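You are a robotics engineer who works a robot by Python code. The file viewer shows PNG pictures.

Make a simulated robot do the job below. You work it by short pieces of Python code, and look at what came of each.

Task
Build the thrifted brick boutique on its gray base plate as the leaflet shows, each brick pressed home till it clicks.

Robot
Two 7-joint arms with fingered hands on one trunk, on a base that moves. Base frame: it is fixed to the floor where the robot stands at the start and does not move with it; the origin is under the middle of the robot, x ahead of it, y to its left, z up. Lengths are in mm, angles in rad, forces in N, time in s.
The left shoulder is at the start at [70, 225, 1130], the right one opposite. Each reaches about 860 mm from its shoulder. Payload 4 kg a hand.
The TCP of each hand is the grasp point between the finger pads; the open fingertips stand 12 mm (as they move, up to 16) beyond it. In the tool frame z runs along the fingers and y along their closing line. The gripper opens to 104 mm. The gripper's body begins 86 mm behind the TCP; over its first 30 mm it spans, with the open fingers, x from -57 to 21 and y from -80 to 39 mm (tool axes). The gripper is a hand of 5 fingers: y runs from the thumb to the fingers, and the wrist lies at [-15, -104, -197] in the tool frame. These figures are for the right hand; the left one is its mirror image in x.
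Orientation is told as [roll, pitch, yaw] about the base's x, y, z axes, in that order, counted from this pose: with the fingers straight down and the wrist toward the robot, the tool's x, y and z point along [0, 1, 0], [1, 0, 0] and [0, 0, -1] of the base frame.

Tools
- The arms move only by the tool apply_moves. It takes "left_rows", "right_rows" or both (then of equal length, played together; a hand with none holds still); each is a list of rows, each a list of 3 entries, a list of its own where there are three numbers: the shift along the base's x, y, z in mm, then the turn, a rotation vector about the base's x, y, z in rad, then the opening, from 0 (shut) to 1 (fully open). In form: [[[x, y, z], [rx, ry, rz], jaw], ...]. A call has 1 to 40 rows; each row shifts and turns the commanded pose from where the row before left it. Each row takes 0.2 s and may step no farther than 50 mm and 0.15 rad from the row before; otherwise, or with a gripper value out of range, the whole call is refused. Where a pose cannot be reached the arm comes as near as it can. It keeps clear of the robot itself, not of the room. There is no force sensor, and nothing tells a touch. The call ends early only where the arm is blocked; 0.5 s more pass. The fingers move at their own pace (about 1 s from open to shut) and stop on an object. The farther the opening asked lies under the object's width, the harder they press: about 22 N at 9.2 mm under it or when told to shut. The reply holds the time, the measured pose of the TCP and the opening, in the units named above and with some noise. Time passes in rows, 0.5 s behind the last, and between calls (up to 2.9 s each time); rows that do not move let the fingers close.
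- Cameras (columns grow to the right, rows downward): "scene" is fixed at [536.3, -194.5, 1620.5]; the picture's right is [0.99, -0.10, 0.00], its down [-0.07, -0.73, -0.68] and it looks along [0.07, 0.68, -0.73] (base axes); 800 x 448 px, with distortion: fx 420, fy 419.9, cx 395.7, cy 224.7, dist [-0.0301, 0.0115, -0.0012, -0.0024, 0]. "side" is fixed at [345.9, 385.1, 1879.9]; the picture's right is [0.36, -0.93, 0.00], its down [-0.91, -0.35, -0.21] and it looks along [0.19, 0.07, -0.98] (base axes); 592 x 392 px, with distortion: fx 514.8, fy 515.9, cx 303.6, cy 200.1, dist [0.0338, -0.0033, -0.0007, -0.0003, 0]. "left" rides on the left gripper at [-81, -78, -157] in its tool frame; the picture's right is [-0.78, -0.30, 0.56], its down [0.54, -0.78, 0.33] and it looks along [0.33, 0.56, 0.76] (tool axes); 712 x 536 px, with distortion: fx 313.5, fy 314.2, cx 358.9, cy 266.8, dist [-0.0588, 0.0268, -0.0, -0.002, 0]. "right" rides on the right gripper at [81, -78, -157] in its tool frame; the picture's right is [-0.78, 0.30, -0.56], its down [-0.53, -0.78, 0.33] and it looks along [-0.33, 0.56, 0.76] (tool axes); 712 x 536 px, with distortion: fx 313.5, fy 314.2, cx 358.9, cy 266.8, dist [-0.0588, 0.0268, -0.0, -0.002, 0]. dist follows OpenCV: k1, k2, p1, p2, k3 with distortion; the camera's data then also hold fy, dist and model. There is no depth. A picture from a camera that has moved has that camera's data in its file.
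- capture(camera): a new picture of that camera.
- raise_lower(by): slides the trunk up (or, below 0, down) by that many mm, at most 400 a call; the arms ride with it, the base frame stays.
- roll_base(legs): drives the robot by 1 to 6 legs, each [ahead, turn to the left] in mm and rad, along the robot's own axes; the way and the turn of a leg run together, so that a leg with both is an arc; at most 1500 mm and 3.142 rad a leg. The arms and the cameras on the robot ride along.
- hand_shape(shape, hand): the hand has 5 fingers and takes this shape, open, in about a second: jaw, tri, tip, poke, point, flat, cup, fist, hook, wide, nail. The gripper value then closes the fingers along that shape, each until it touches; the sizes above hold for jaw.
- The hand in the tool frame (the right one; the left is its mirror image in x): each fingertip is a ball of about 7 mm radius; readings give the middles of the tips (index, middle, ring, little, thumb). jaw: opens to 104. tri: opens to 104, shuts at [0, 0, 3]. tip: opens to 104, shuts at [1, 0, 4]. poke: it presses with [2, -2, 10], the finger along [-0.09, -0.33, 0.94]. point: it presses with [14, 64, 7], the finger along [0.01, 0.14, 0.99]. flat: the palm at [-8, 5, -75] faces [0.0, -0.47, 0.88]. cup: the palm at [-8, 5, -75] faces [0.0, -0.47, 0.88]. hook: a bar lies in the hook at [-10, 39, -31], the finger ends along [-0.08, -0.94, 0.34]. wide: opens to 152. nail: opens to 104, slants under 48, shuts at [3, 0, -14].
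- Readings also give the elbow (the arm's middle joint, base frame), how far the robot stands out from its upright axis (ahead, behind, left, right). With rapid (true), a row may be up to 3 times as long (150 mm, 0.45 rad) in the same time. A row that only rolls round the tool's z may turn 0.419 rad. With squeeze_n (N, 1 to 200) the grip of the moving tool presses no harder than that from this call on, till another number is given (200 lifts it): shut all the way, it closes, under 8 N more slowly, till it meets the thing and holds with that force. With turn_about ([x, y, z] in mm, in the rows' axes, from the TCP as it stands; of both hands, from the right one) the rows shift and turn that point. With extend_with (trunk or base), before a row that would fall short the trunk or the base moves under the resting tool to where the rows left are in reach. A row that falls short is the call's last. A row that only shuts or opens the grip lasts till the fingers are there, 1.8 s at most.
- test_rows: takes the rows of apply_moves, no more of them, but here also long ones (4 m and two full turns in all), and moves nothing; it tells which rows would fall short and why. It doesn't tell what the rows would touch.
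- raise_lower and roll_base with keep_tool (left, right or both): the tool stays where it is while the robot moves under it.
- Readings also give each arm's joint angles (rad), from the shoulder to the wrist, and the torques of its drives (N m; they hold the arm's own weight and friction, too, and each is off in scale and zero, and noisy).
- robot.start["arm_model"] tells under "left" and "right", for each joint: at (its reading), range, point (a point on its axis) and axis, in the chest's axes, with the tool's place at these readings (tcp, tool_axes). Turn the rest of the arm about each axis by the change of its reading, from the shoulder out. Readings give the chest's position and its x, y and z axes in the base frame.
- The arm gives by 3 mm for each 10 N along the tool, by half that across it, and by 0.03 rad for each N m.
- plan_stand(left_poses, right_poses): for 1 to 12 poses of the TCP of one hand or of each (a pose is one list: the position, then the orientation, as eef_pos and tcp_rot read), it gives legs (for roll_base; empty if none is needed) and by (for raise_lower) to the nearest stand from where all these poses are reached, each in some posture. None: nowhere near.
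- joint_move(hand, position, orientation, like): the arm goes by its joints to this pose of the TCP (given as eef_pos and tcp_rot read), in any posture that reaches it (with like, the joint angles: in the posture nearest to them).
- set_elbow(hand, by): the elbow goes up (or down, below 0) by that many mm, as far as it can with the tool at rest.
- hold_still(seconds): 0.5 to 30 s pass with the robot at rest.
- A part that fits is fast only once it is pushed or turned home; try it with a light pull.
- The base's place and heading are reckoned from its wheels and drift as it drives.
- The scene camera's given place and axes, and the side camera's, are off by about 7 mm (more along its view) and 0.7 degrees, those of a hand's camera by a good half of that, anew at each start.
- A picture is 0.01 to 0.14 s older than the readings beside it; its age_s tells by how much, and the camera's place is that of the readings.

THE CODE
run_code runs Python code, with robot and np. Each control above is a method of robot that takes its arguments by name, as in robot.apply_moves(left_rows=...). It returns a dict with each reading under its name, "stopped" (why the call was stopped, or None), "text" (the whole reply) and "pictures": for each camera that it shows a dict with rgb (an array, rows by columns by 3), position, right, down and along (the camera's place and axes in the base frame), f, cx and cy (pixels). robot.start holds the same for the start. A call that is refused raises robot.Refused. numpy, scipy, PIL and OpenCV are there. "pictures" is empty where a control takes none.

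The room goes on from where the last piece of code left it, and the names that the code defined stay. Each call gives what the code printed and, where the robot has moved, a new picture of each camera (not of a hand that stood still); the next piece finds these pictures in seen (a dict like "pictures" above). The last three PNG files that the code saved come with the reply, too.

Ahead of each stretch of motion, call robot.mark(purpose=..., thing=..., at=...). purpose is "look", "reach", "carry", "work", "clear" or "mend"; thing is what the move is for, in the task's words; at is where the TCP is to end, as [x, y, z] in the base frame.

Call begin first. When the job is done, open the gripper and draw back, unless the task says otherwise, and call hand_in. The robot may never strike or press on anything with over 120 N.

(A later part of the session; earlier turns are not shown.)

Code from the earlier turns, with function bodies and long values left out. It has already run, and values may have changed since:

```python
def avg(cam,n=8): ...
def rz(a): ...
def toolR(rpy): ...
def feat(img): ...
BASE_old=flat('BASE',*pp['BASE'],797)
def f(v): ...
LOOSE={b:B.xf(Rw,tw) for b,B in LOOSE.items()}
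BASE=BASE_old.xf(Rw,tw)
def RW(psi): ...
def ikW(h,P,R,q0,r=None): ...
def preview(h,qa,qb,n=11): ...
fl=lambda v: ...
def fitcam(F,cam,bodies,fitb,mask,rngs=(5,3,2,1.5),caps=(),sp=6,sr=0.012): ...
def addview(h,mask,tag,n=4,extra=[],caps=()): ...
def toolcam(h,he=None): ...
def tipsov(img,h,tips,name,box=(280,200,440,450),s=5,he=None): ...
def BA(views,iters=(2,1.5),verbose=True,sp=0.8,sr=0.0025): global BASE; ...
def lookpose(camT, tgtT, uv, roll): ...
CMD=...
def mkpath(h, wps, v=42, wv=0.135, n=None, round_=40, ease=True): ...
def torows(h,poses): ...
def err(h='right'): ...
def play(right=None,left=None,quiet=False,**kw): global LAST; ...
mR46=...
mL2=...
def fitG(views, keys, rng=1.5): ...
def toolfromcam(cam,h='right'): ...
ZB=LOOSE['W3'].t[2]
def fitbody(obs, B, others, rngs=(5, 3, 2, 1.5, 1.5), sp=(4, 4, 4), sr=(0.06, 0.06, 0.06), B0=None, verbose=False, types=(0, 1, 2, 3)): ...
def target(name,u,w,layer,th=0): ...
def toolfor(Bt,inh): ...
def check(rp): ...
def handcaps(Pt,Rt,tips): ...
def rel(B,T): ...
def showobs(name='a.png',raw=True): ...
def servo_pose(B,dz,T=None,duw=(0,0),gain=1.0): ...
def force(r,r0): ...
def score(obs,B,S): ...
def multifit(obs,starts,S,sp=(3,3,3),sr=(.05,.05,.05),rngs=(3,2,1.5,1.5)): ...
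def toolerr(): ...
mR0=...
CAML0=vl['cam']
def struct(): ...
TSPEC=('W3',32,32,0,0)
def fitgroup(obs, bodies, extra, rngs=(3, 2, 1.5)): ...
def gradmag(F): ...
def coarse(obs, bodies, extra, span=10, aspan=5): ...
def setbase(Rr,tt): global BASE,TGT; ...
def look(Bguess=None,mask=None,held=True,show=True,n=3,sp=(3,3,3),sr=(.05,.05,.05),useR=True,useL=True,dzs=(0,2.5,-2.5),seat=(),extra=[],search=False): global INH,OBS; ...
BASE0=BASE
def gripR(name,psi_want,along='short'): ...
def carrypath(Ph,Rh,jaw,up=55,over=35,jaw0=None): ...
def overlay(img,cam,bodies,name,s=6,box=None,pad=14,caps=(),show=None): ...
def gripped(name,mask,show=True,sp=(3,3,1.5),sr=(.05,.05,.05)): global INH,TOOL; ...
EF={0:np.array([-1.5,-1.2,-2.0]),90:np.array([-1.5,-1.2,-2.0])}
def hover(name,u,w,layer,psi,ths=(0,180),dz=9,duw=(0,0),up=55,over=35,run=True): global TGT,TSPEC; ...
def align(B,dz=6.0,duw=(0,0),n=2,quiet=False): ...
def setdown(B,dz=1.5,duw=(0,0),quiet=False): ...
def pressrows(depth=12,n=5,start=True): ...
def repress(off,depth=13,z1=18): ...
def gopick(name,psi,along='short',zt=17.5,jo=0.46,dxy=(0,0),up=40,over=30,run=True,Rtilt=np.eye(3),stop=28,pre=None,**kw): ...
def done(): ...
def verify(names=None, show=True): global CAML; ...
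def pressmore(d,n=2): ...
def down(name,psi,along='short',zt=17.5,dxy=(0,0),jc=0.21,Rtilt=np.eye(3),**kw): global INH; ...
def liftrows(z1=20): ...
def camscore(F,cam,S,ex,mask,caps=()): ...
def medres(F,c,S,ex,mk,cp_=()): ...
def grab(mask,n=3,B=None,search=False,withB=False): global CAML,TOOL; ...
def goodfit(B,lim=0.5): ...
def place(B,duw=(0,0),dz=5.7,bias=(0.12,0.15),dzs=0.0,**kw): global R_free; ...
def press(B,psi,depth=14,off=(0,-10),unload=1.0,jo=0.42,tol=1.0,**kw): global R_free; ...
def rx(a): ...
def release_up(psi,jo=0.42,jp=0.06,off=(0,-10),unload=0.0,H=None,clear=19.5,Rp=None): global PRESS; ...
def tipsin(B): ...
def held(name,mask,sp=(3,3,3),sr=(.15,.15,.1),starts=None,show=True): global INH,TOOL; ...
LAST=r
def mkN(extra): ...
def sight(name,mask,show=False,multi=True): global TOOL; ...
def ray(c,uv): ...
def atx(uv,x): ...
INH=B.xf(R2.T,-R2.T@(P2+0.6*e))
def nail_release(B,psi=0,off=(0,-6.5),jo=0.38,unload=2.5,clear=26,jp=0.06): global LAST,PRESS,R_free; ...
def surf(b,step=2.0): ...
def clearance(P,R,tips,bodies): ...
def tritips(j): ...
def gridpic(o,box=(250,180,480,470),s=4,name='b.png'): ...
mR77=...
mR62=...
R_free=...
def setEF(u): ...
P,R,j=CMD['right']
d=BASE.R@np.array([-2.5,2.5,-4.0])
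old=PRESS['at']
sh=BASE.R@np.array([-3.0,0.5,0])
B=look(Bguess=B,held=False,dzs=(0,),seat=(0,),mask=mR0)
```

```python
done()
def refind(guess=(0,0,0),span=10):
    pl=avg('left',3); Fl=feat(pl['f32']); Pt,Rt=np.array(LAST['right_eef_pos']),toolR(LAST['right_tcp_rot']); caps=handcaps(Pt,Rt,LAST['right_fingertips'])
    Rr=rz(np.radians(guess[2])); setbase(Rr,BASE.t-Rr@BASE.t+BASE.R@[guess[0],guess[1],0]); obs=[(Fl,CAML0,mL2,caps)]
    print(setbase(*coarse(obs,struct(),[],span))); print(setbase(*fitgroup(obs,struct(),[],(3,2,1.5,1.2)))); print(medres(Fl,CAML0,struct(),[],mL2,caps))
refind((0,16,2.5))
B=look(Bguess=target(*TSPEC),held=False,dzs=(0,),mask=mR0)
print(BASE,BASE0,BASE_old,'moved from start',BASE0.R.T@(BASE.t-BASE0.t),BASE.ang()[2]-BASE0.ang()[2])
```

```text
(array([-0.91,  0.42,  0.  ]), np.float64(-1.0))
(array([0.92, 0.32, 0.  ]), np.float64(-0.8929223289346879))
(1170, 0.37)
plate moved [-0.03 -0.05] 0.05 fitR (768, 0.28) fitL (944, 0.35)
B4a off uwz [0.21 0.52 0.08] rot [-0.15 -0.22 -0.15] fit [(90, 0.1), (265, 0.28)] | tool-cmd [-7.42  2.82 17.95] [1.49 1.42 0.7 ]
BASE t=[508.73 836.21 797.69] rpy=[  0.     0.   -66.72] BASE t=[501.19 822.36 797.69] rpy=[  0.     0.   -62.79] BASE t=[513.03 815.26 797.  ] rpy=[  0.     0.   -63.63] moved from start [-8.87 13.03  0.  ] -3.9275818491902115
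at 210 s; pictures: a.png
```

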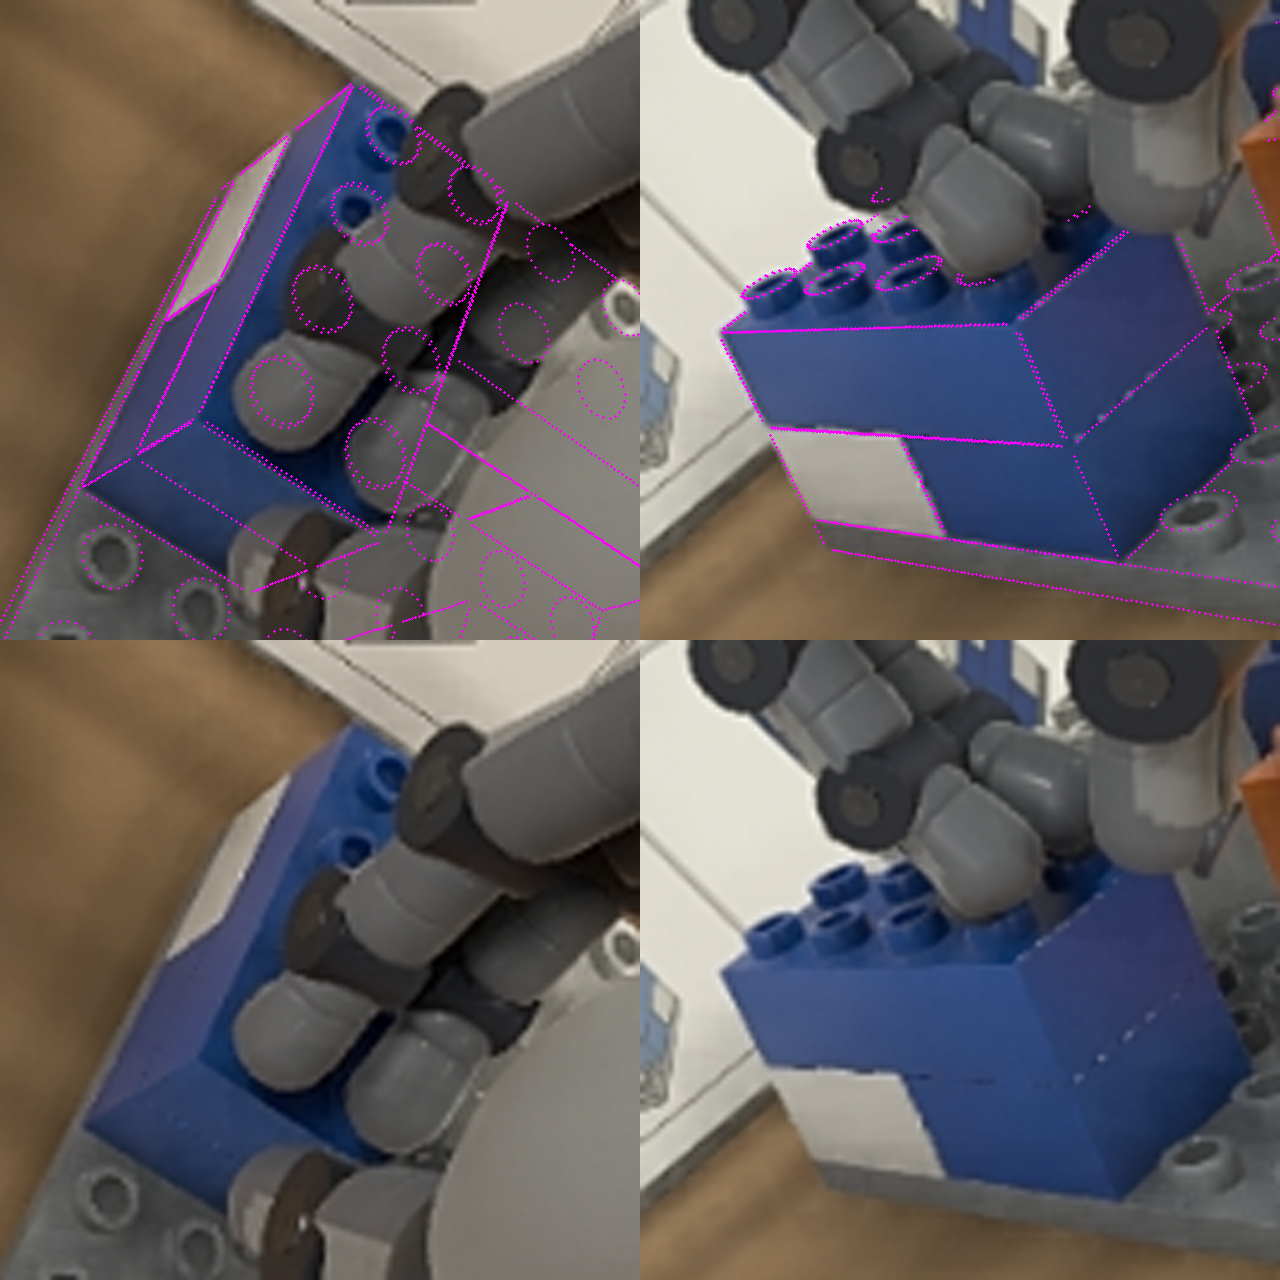

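```python
def liftrows(z1=20):
    at=PRESS['at']; z0=PRESS['z']; zs=list(np.linspace(z0,8,4)[1:])+[11,14.5,z1]
    return [(at(z),PRESS['R'],PRESS['jp']) for z in zs]
for n,psi,al,jo in (('W4',45,'long',.77),('W4',-45,'short',.46),('W4',135,'short',.46),('W5',57,'long',.77),('W5',-33,'short',.46),('W5',147,'short',.46)):
    rp=gopick(n,psi,along=al,jo=jo,pre=liftrows(20),run=False)
    Rg,ps=gripR(n,psi,al); print('   ok' if rp else '   NO',clearance(LOOSE[n].t+[0,0,17.5],Rg,tritips(jo),[b for b in LOOSE.values() if b.name!=n]))
```

```text
W4 psi 44.9 rows 26 at [ 580.09 -106.64  853.19]
   ok [('RP', np.float64(4.5))]
W4 psi -45.1 rows 26 at [ 580.09 -106.64  853.19]
   ok []
W4 psi 134.9 rows 28 at [ 580.09 -106.64  853.19]
   ok [('RP', np.float64(13.8))]
W5 psi 57.5 rows 30 at [ 699.57 -172.89  853.19]
   ok []
W5 psi -32.5 rows 30 at [ 699.57 -172.89  853.19]
right hand would fall short: row 20, 21 (row 20: joint 4 at its end (1 is at the shoulder); short by 11.0 mm and 0.0 rad; another posture of the arm reaches the last pose; with extend_with the robot looks for a place from which the rows are in reach)
right fingertips at the last pose, as now bent (base frame): [[639.0, 133.0, 848.0], [637.0, 115.0, 849.0], [618.0, 101.0, 907.0], [615.0, 91.0, 914.0], [618.0, 127.0, 849.0]]
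   NO [('WSb', np.float64(13.3))]
W5 psi 147.5 rows 30 at [ 699.57 -172.89  853.19]
   ok []
at 210 s; pictures: scene, side
```

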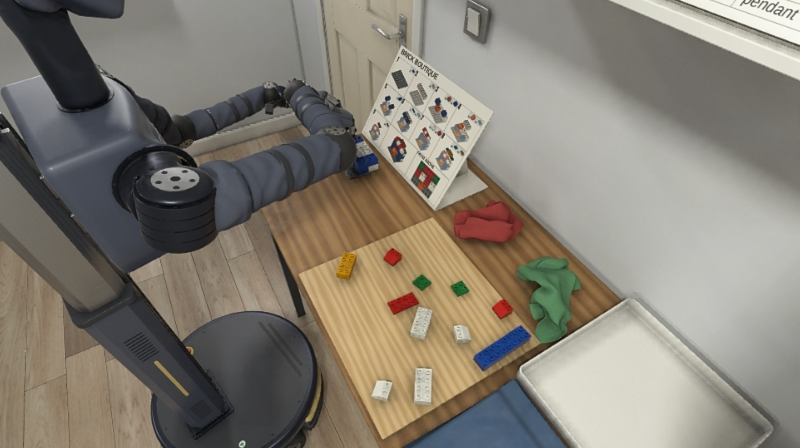

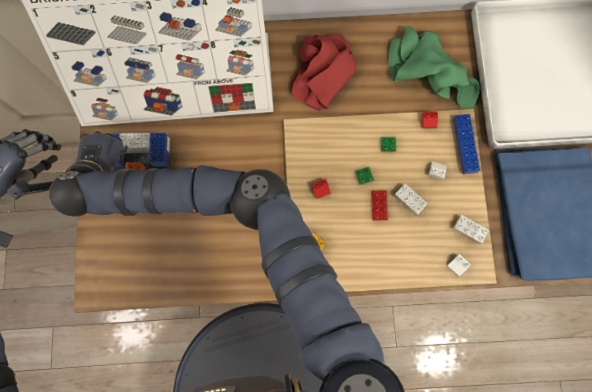

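```python
rp=gopick('W5',57,along='long',jo=0.77,pre=liftrows(20)); verify()
B=sight('W5',mR77,show=True)
```

```text
W5 psi 57.5 rows 30 at [ 699.57 -172.89  853.19]
t 216.0 err [ 2.2  -1.07 -0.99] [-1.49  3.28 -0.64] w 81.8 tips [[8.5, 47.1, 3.2], [-8.2, 46.5, 4.5], [-1.2, -47.7, 3.8]] q [ 1.57  2.02 -1.98  1.65  2.24 -0.98 -1.47] chest z 1180.7
verify B4a dz 0.19 tilt [ 0.62 -0.12] [(365, 0.23)] plate moved [ 2.2  -0.48] -0.32
W5 shift [ 0.14 -0.73 -0.  ] 0.11 [(467, 0.23)] tool-cmd [ 4.52 -1.88 -0.48]
at 216 s; pictures: scene, right, side, v.png, a.png
```

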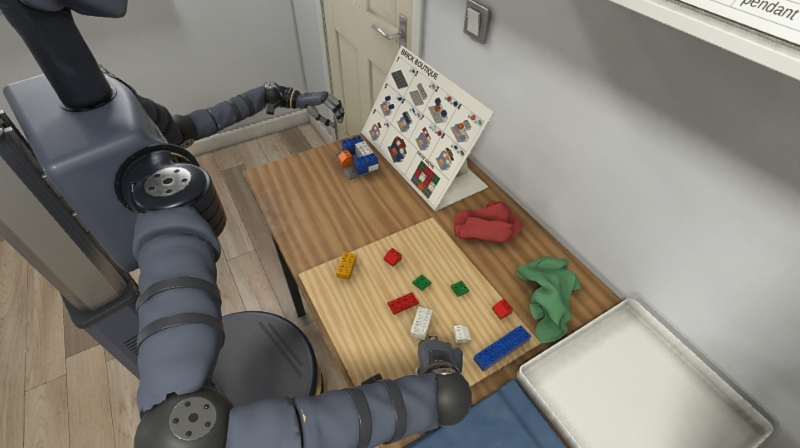

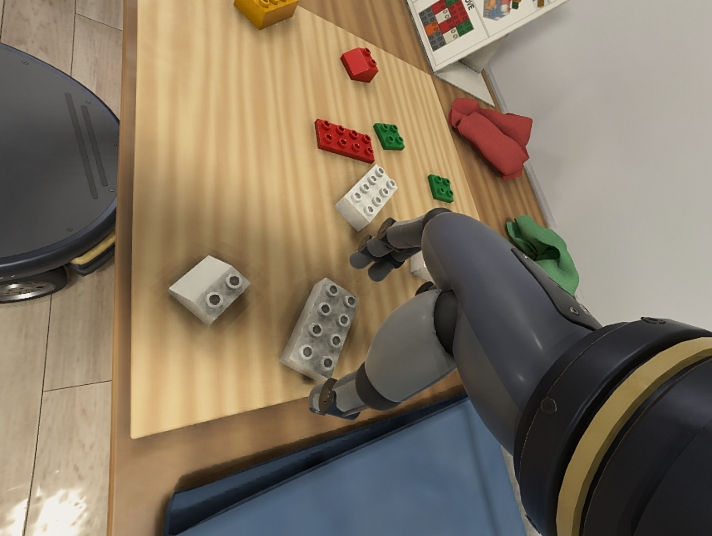

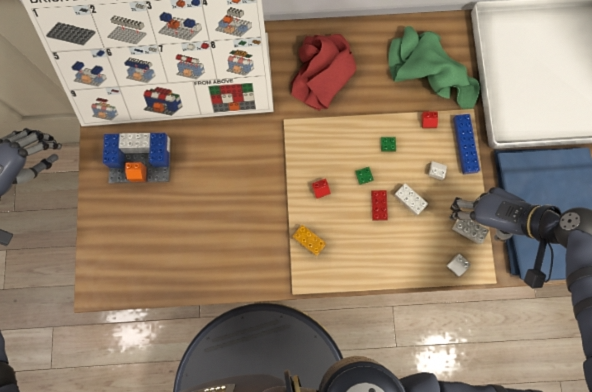

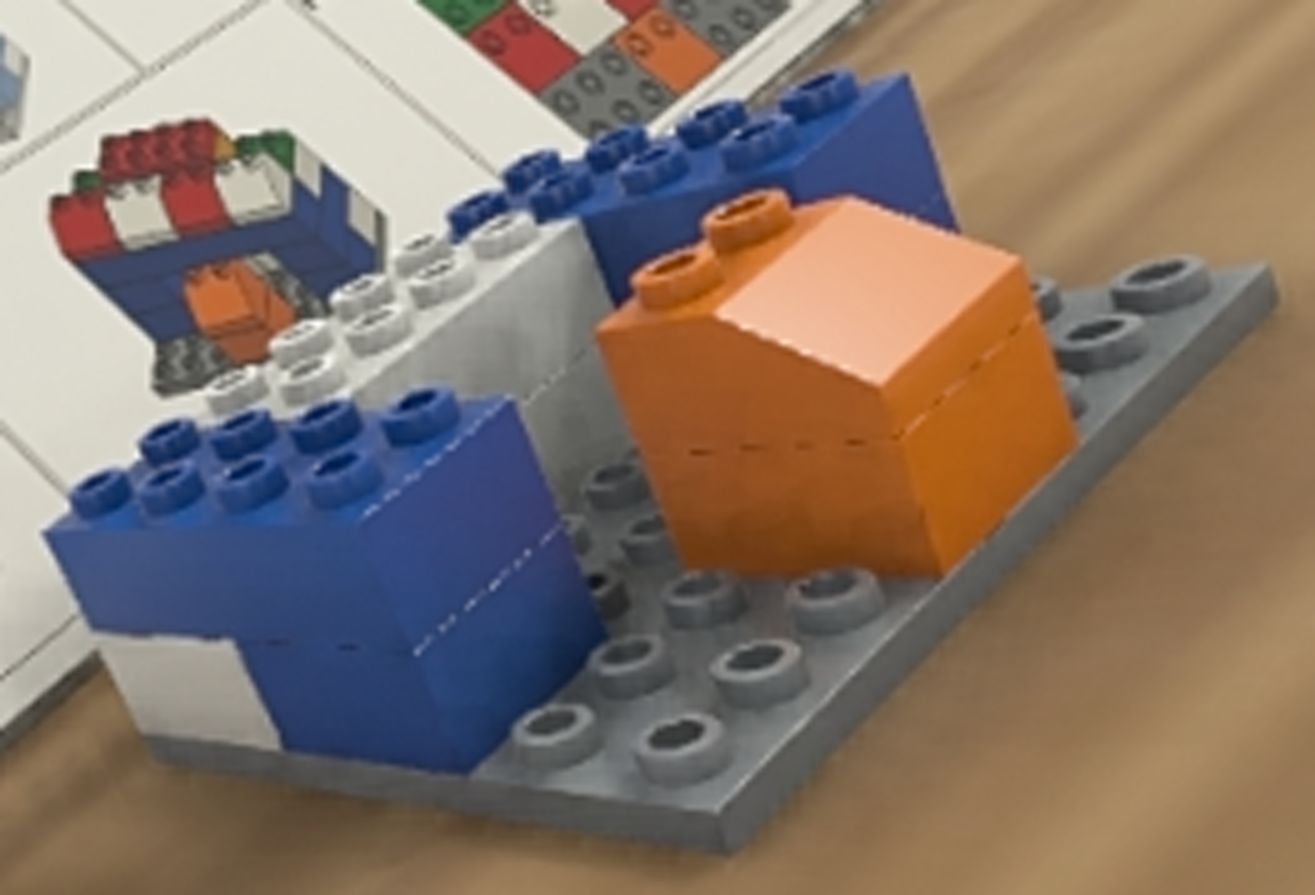

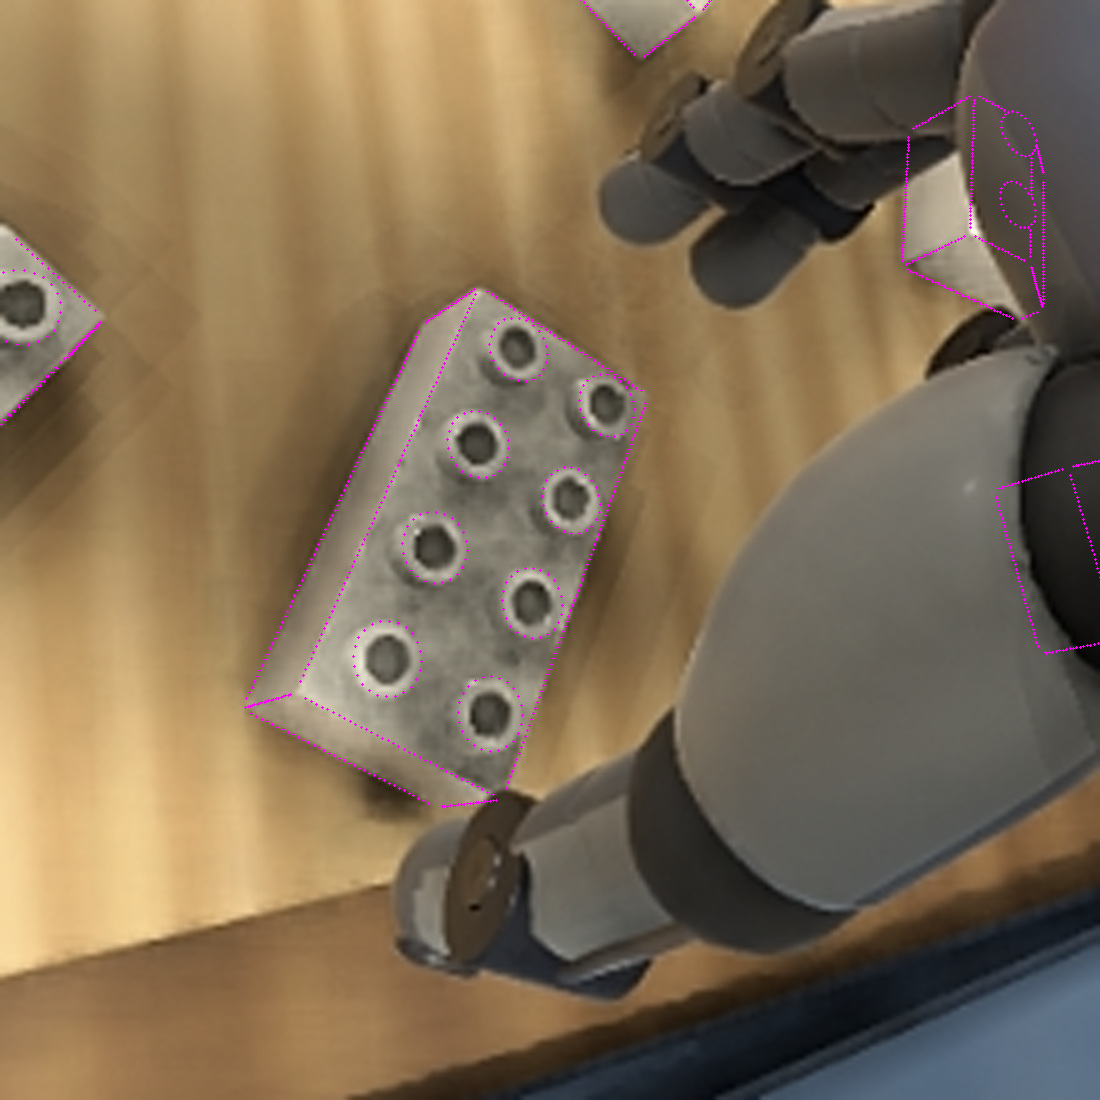

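```python
def down(name,psi,along='short',zt=17.5,dxy=(0,0),jc=0.21,Rtilt=np.eye(3),gain=0.8,**kw):
    global INH
    B=LOOSE[name]; Rg,ps=gripR(name,psi,along); Rg=Rg@Rtilt; Pg=B.t+[0,0,zt]+Rg@[dxy[0],dxy[1],0]
    e=TOOL[0]-CMD['right'][0]; Pc=Pg-gain*e; j=CMD['right'][2]
    rp=mkpath('right',[(Pc,Rg,j)],v=16)+[(Pc,Rg,jc)]
    if not kw.get('extend_with') and not check(rp): return False
    play(right=rp,**kw); INH=B.xf(Rg.T,-Rg.T@Pg); return True
down('W5',57,along='long',jc=0.52,zt=18)
B=gripped('W5',mR62,show=False)
if abs(B.t[2]-ZB)<1.5 and 54<LAST['right_gripper_width']<64:
    INH.t=INH.t+np.array([0.3,-1.6,-1.0])
    rp=hover('W5',32,32,2,90,dz=9,duw=(0,0),up=55,over=32)
    R_free=LAST; B=look()
```

```text
t 218.4 err [ 2.57  0.16 -0.88] [-1.81  1.31 -2.65] w 57.0 tips [[8.5, 35.1, 4.3], [-9.2, 34.6, 3.6], [0.1, -37.7, 2.4]] q [ 1.59  2.   -2.08  1.63  2.27 -0.92 -1.53] chest z 1180.7
gripped W5 t=[-0.07  0.37 18.1 ] rpy=[-179.3     1.22   90.2 ] [(340, 0.23)] lift 0.03 tilt [ 0.87 -0.94]
('W5', 32, 32, 2, 180) rot from nominal 1.4 rows 22
t 223.1 err [2.02 1.11 0.94] [ 0.01 -4.17  2.34] w 57.7 tips [[9.0, 35.7, 3.9], [-7.6, 34.8, 3.3], [0.1, -37.7, 2.4]] q [ 1.38  0.23 -1.6   1.03  1.82 -0.89 -0.68] chest z 1180.8
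(searched)
plate moved [ 0.51 -0.01] 0.17 fitR (1697, 0.22) fitL (1584, 0.33)
W5 off uwz [2.88 4.17 9.48] rot [ 1.09 -1.63  0.08] fit [(341, 0.18), (293, 0.34)] | tool-cmd [ 0.55  2.57 -0.71] [ 0.09 -0.25  0.2 ] inh [ 0.06 -1.1  16.91] [179.69  -0.15  90.14]
at 223 s; pictures: scene, right, side, a.png
```

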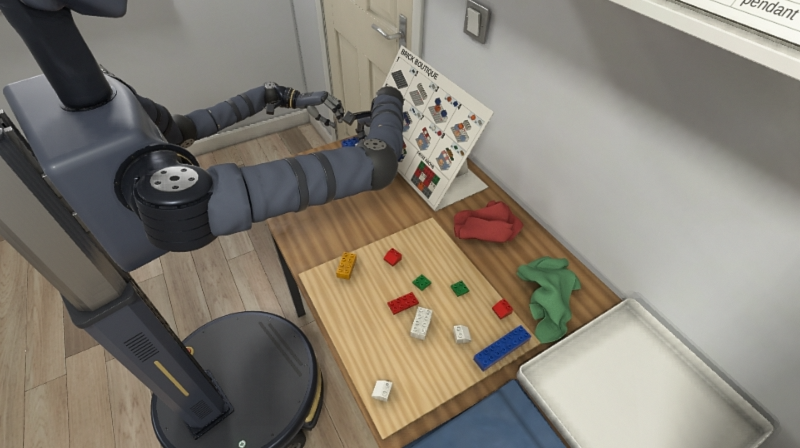

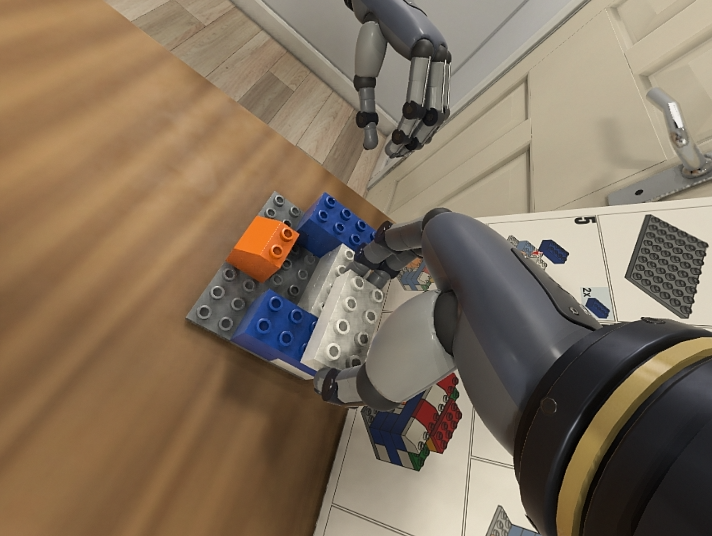

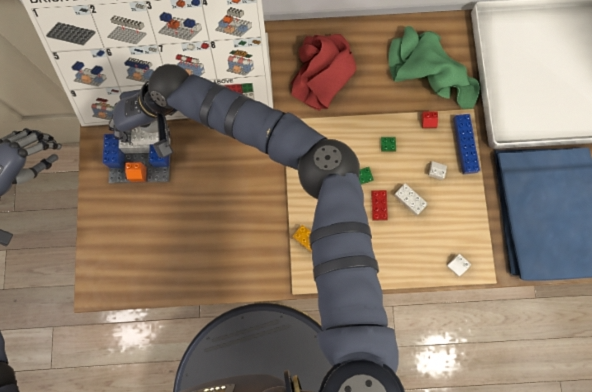

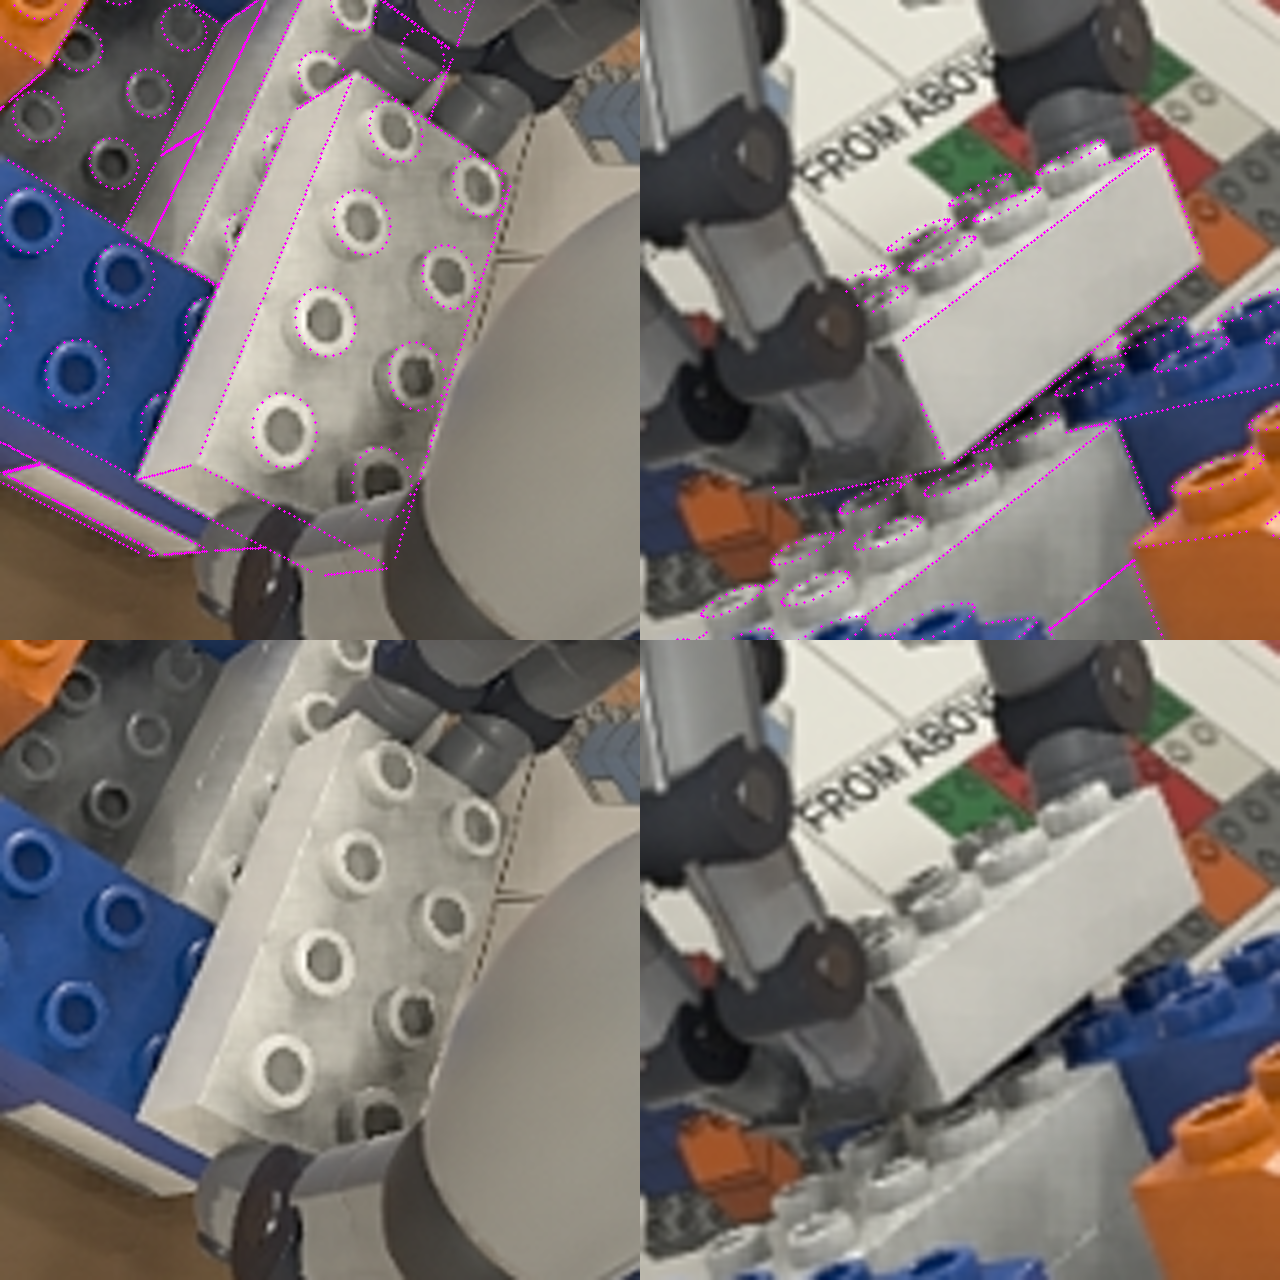

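```python
B=place(B)
```

```text
(searched)
plate moved [-0.25 -0.18] -0.03 fitR (1563, 0.23) fitL (1482, 0.34)
W5 off uwz [0.05 0.05 5.34] rot [-0.39  0.11  0.06] fit [(343, 0.21), (288, 0.43)] | tool-cmd [ 0.23  2.45 -1.19] [-0.09 -0.05  0.25] inh [ 0.18 -1.17 16.79] [179.9   -0.24  90.16]
t 225.0 err [1.72 0.5  3.62] [-1.57 -4.03  2.52] w 57.8 tips [[8.5, 34.1, 4.6], [-7.6, 34.8, 3.3], [0.9, -38.5, 2.5]] q [ 1.37  0.24 -1.61  1.03  1.86 -0.85 -0.7 ] chest z 1181.1
force [-0.86  0.32 -4.9 ]
plate moved [-0.41  0.08] -0.23 fitR (1609, 0.23) fitL (1450, 0.35)
W5 off uwz [0.2  0.39 3.56] rot [ 0.87 -0.27  0.  ] fit [(343, 0.19), (290, 0.39)] | tool-cmd [-0.12  2.52  1.75] [ 0.04 -0.1   0.31] inh [ 0.09 -1.3  16.17] [179.16  -0.46  90.44]
at 225 s; pictures: scene, right, side, a.png
```

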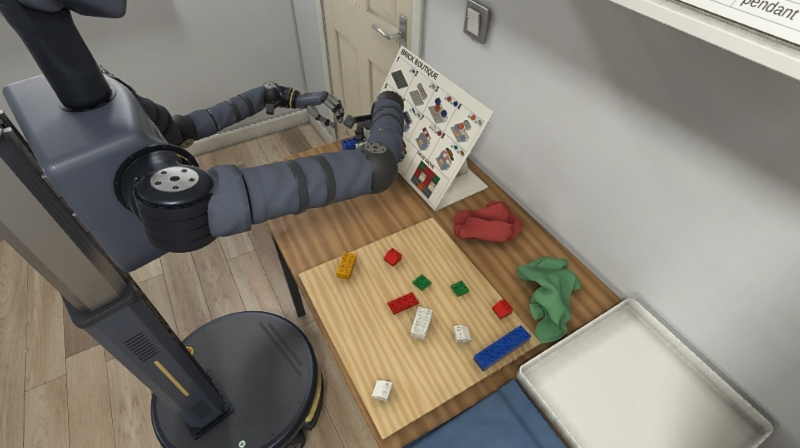

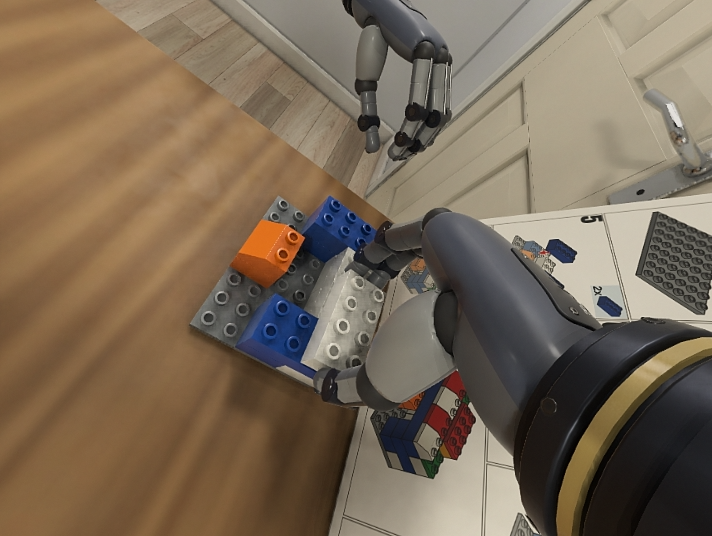

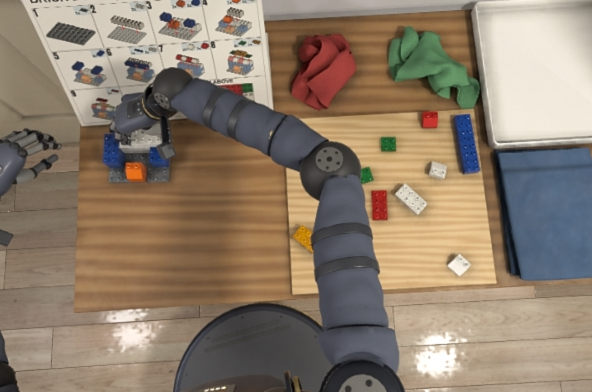

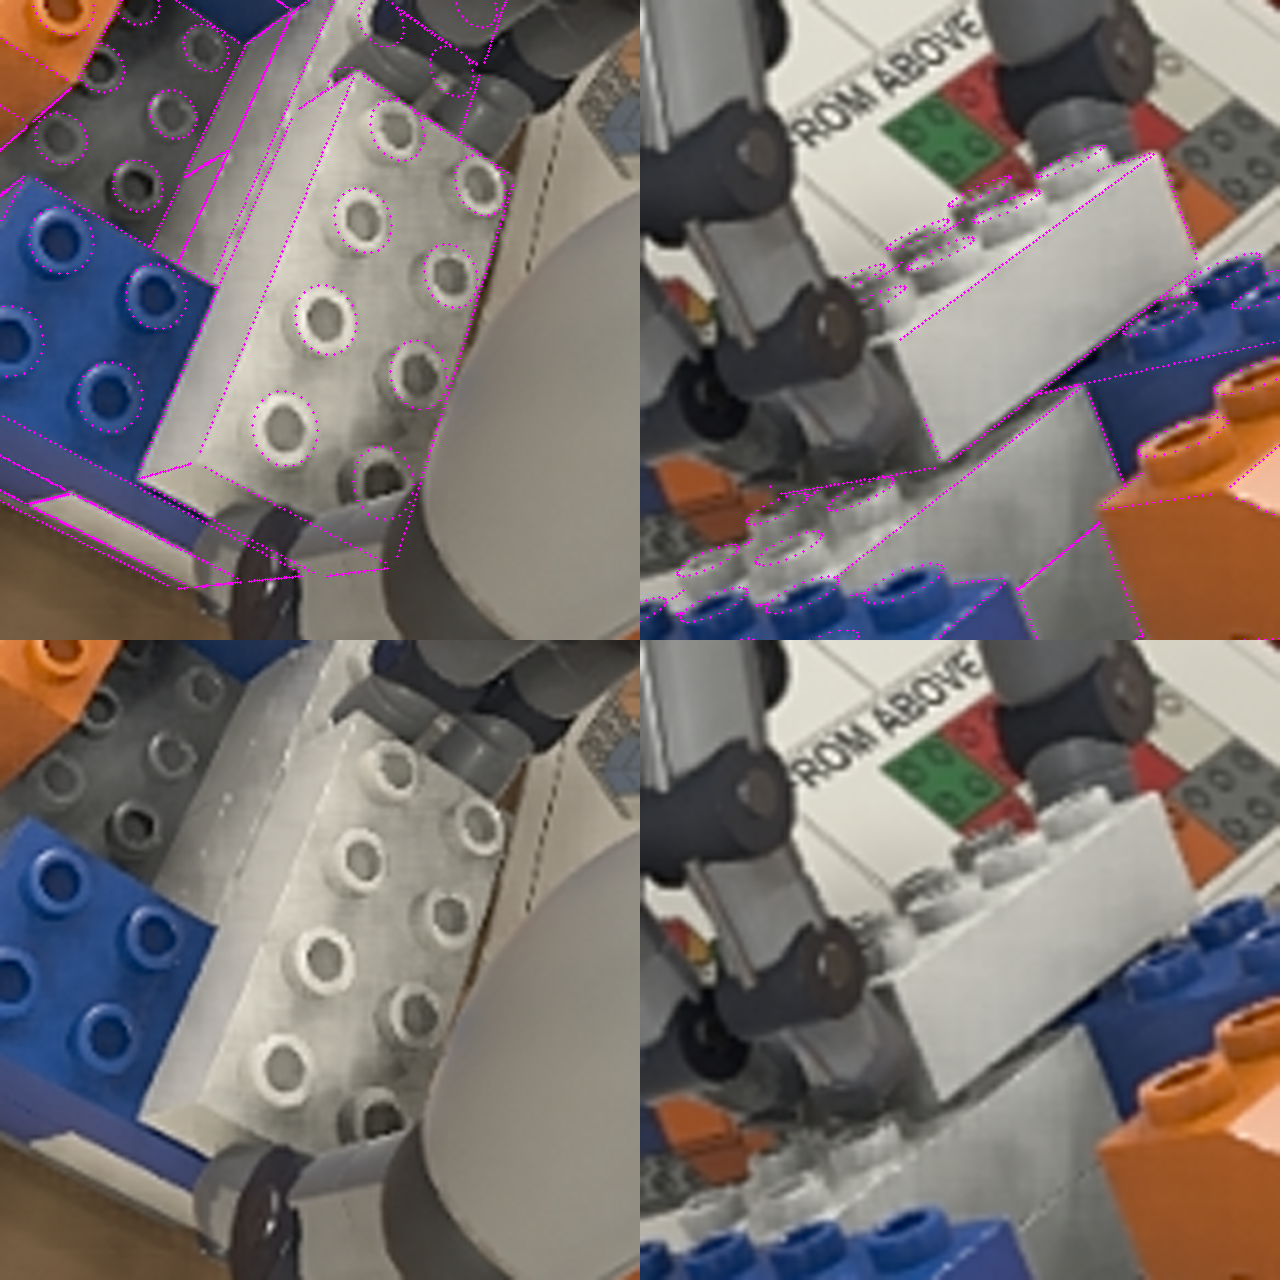

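```python
EF[90]=np.array([0.2,2.3,-1.0])
B=press(B,90,depth=20,off=(0,-7.5),unload=2.5,jo=0.71)
```

```text
(searched)
plate moved [ 1.03 -0.05] -0.09 fitR (1703, 0.19) fitL (1454, 0.35)
W5 off uwz [-0.05 -0.13  3.87] rot [-0.61  0.32  0.  ] fit [(225, 0.42), (344, 0.43)] | tool-cmd [ 1.54  2.55 -1.63] [-0.16 -0.19  0.03]
t 228.3 err [ 2.67  2.92 16.91] [22.17 -3.69 -2.15] w 6.4 tips [[8.1, 7.5, 3.2], [-9.1, 9.1, 1.9], [-0.2, -7.2, 1.7]] q [ 1.38  0.29 -1.59  1.1   1.83 -0.85 -0.67] chest z 1180.0
force [  3.54  -3.38 -26.68]
plate moved [-2.88  0.22] 0.19 fitR (1667, 0.21) fitL (1468, 0.32)
W5 off uwz [ 0.03 -0.05  0.58] rot [-0.23  0.15  0.08] fit [(188, 0.3), (261, 0.56)] | tool-cmd [-5.83  4.74 16.3 ] [0.61 1.   0.21]
tool-top [-1.21  0.22  8.3 ]
at 228 s; pictures: scene, right, side, a.png
```

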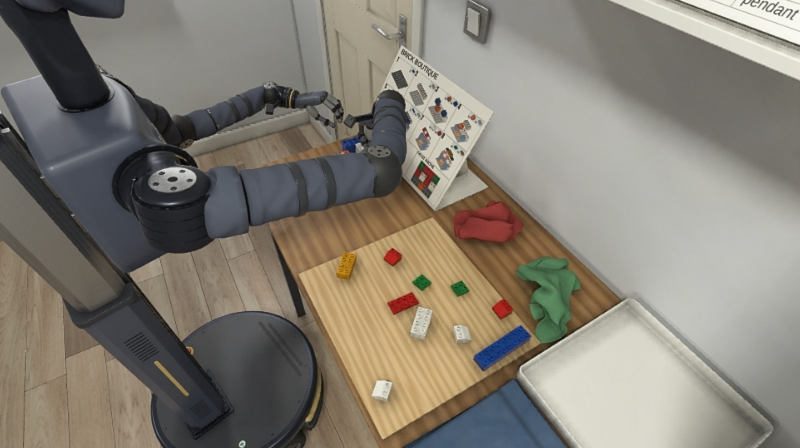

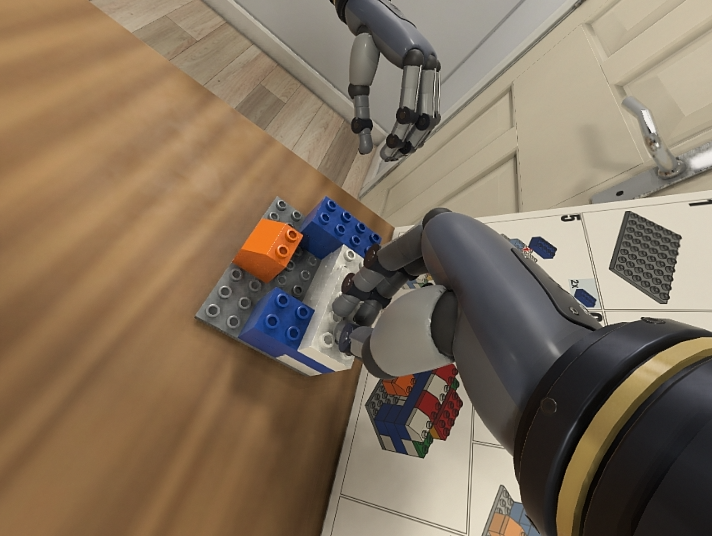

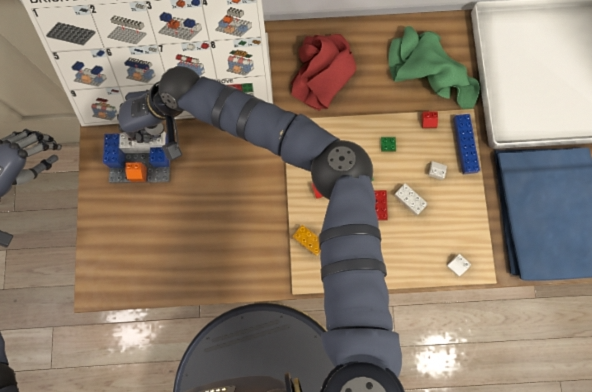

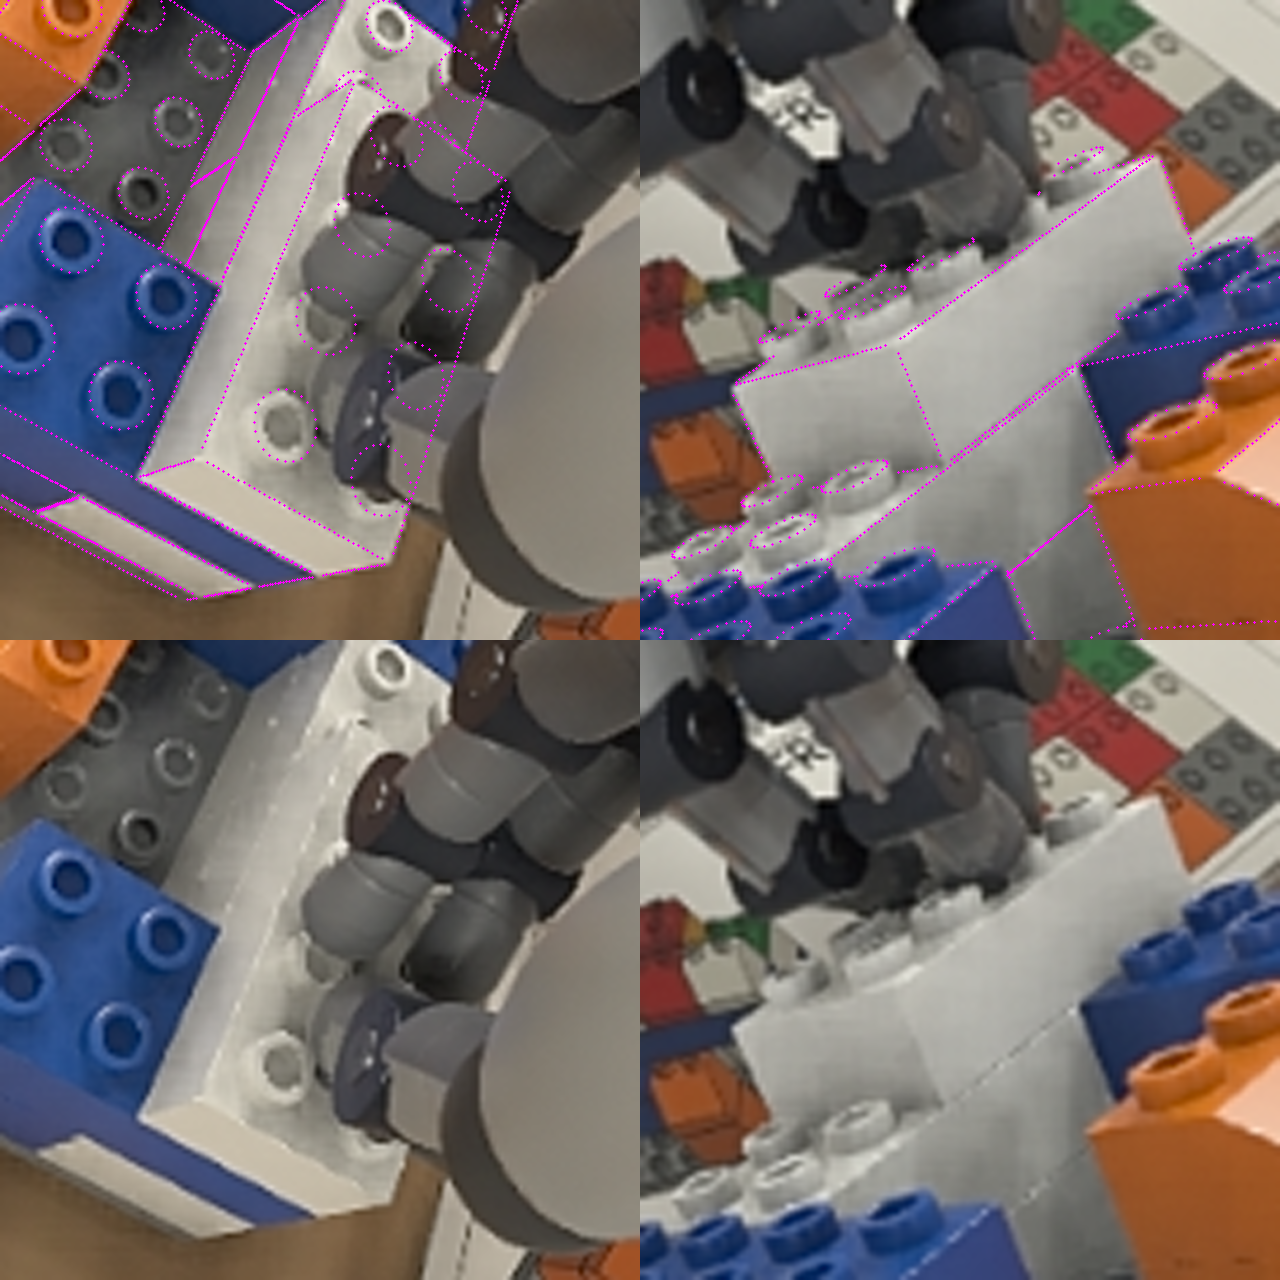

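```python
play(right=pressmore(3.5),quiet=True); print('force',force(LAST,R_free)); B=look(Bguess=B,held=False,dzs=(0,),seat=(0,),mask=mR0,show=False)
done(); rp=gopick('W4',-45,jo=0.46,pre=liftrows(20),up=30); verify()
B=sight('W4',mR46,show=True)
```

```text
force [  2.04  -2.88 -32.38]
plate moved [-1.12  0.07] -0.04 fitR (1666, 0.21) fitL (1450, 0.34)
W5 off uwz [-0.04 -0.09  0.55] rot [-0.34  0.42  0.13] fit [(193, 0.26), (264, 0.55)] | tool-cmd [-7.73  5.21 20.  ] [0.78 1.3  0.12]
W4 psi -44.7 rows 28 at [ 581.63 -102.83  853.19]
t 235.1 err [ 1.97  1.6  -0.29] [-1.11  2.6  -0.53] w 47.0 tips [[9.2, 31.4, 4.6], [-7.9, 30.8, 3.7], [0.4, -31.2, 3.2]] q [ 1.35  1.64 -1.86  2.28  0.59 -1.36  1.94] chest z 1177.8
verify W5 dz 0.64 tilt [-0.42  0.22] [(271, 0.46)] plate moved [-0.24 -0.43] 0.13
W4 shift [ 0.03 -0.06  0.  ] 0.11 [(357, 0.19)] tool-cmd [2.4  0.67 0.83]
at 235 s; pictures: scene, right, side, v.png, a.png
```

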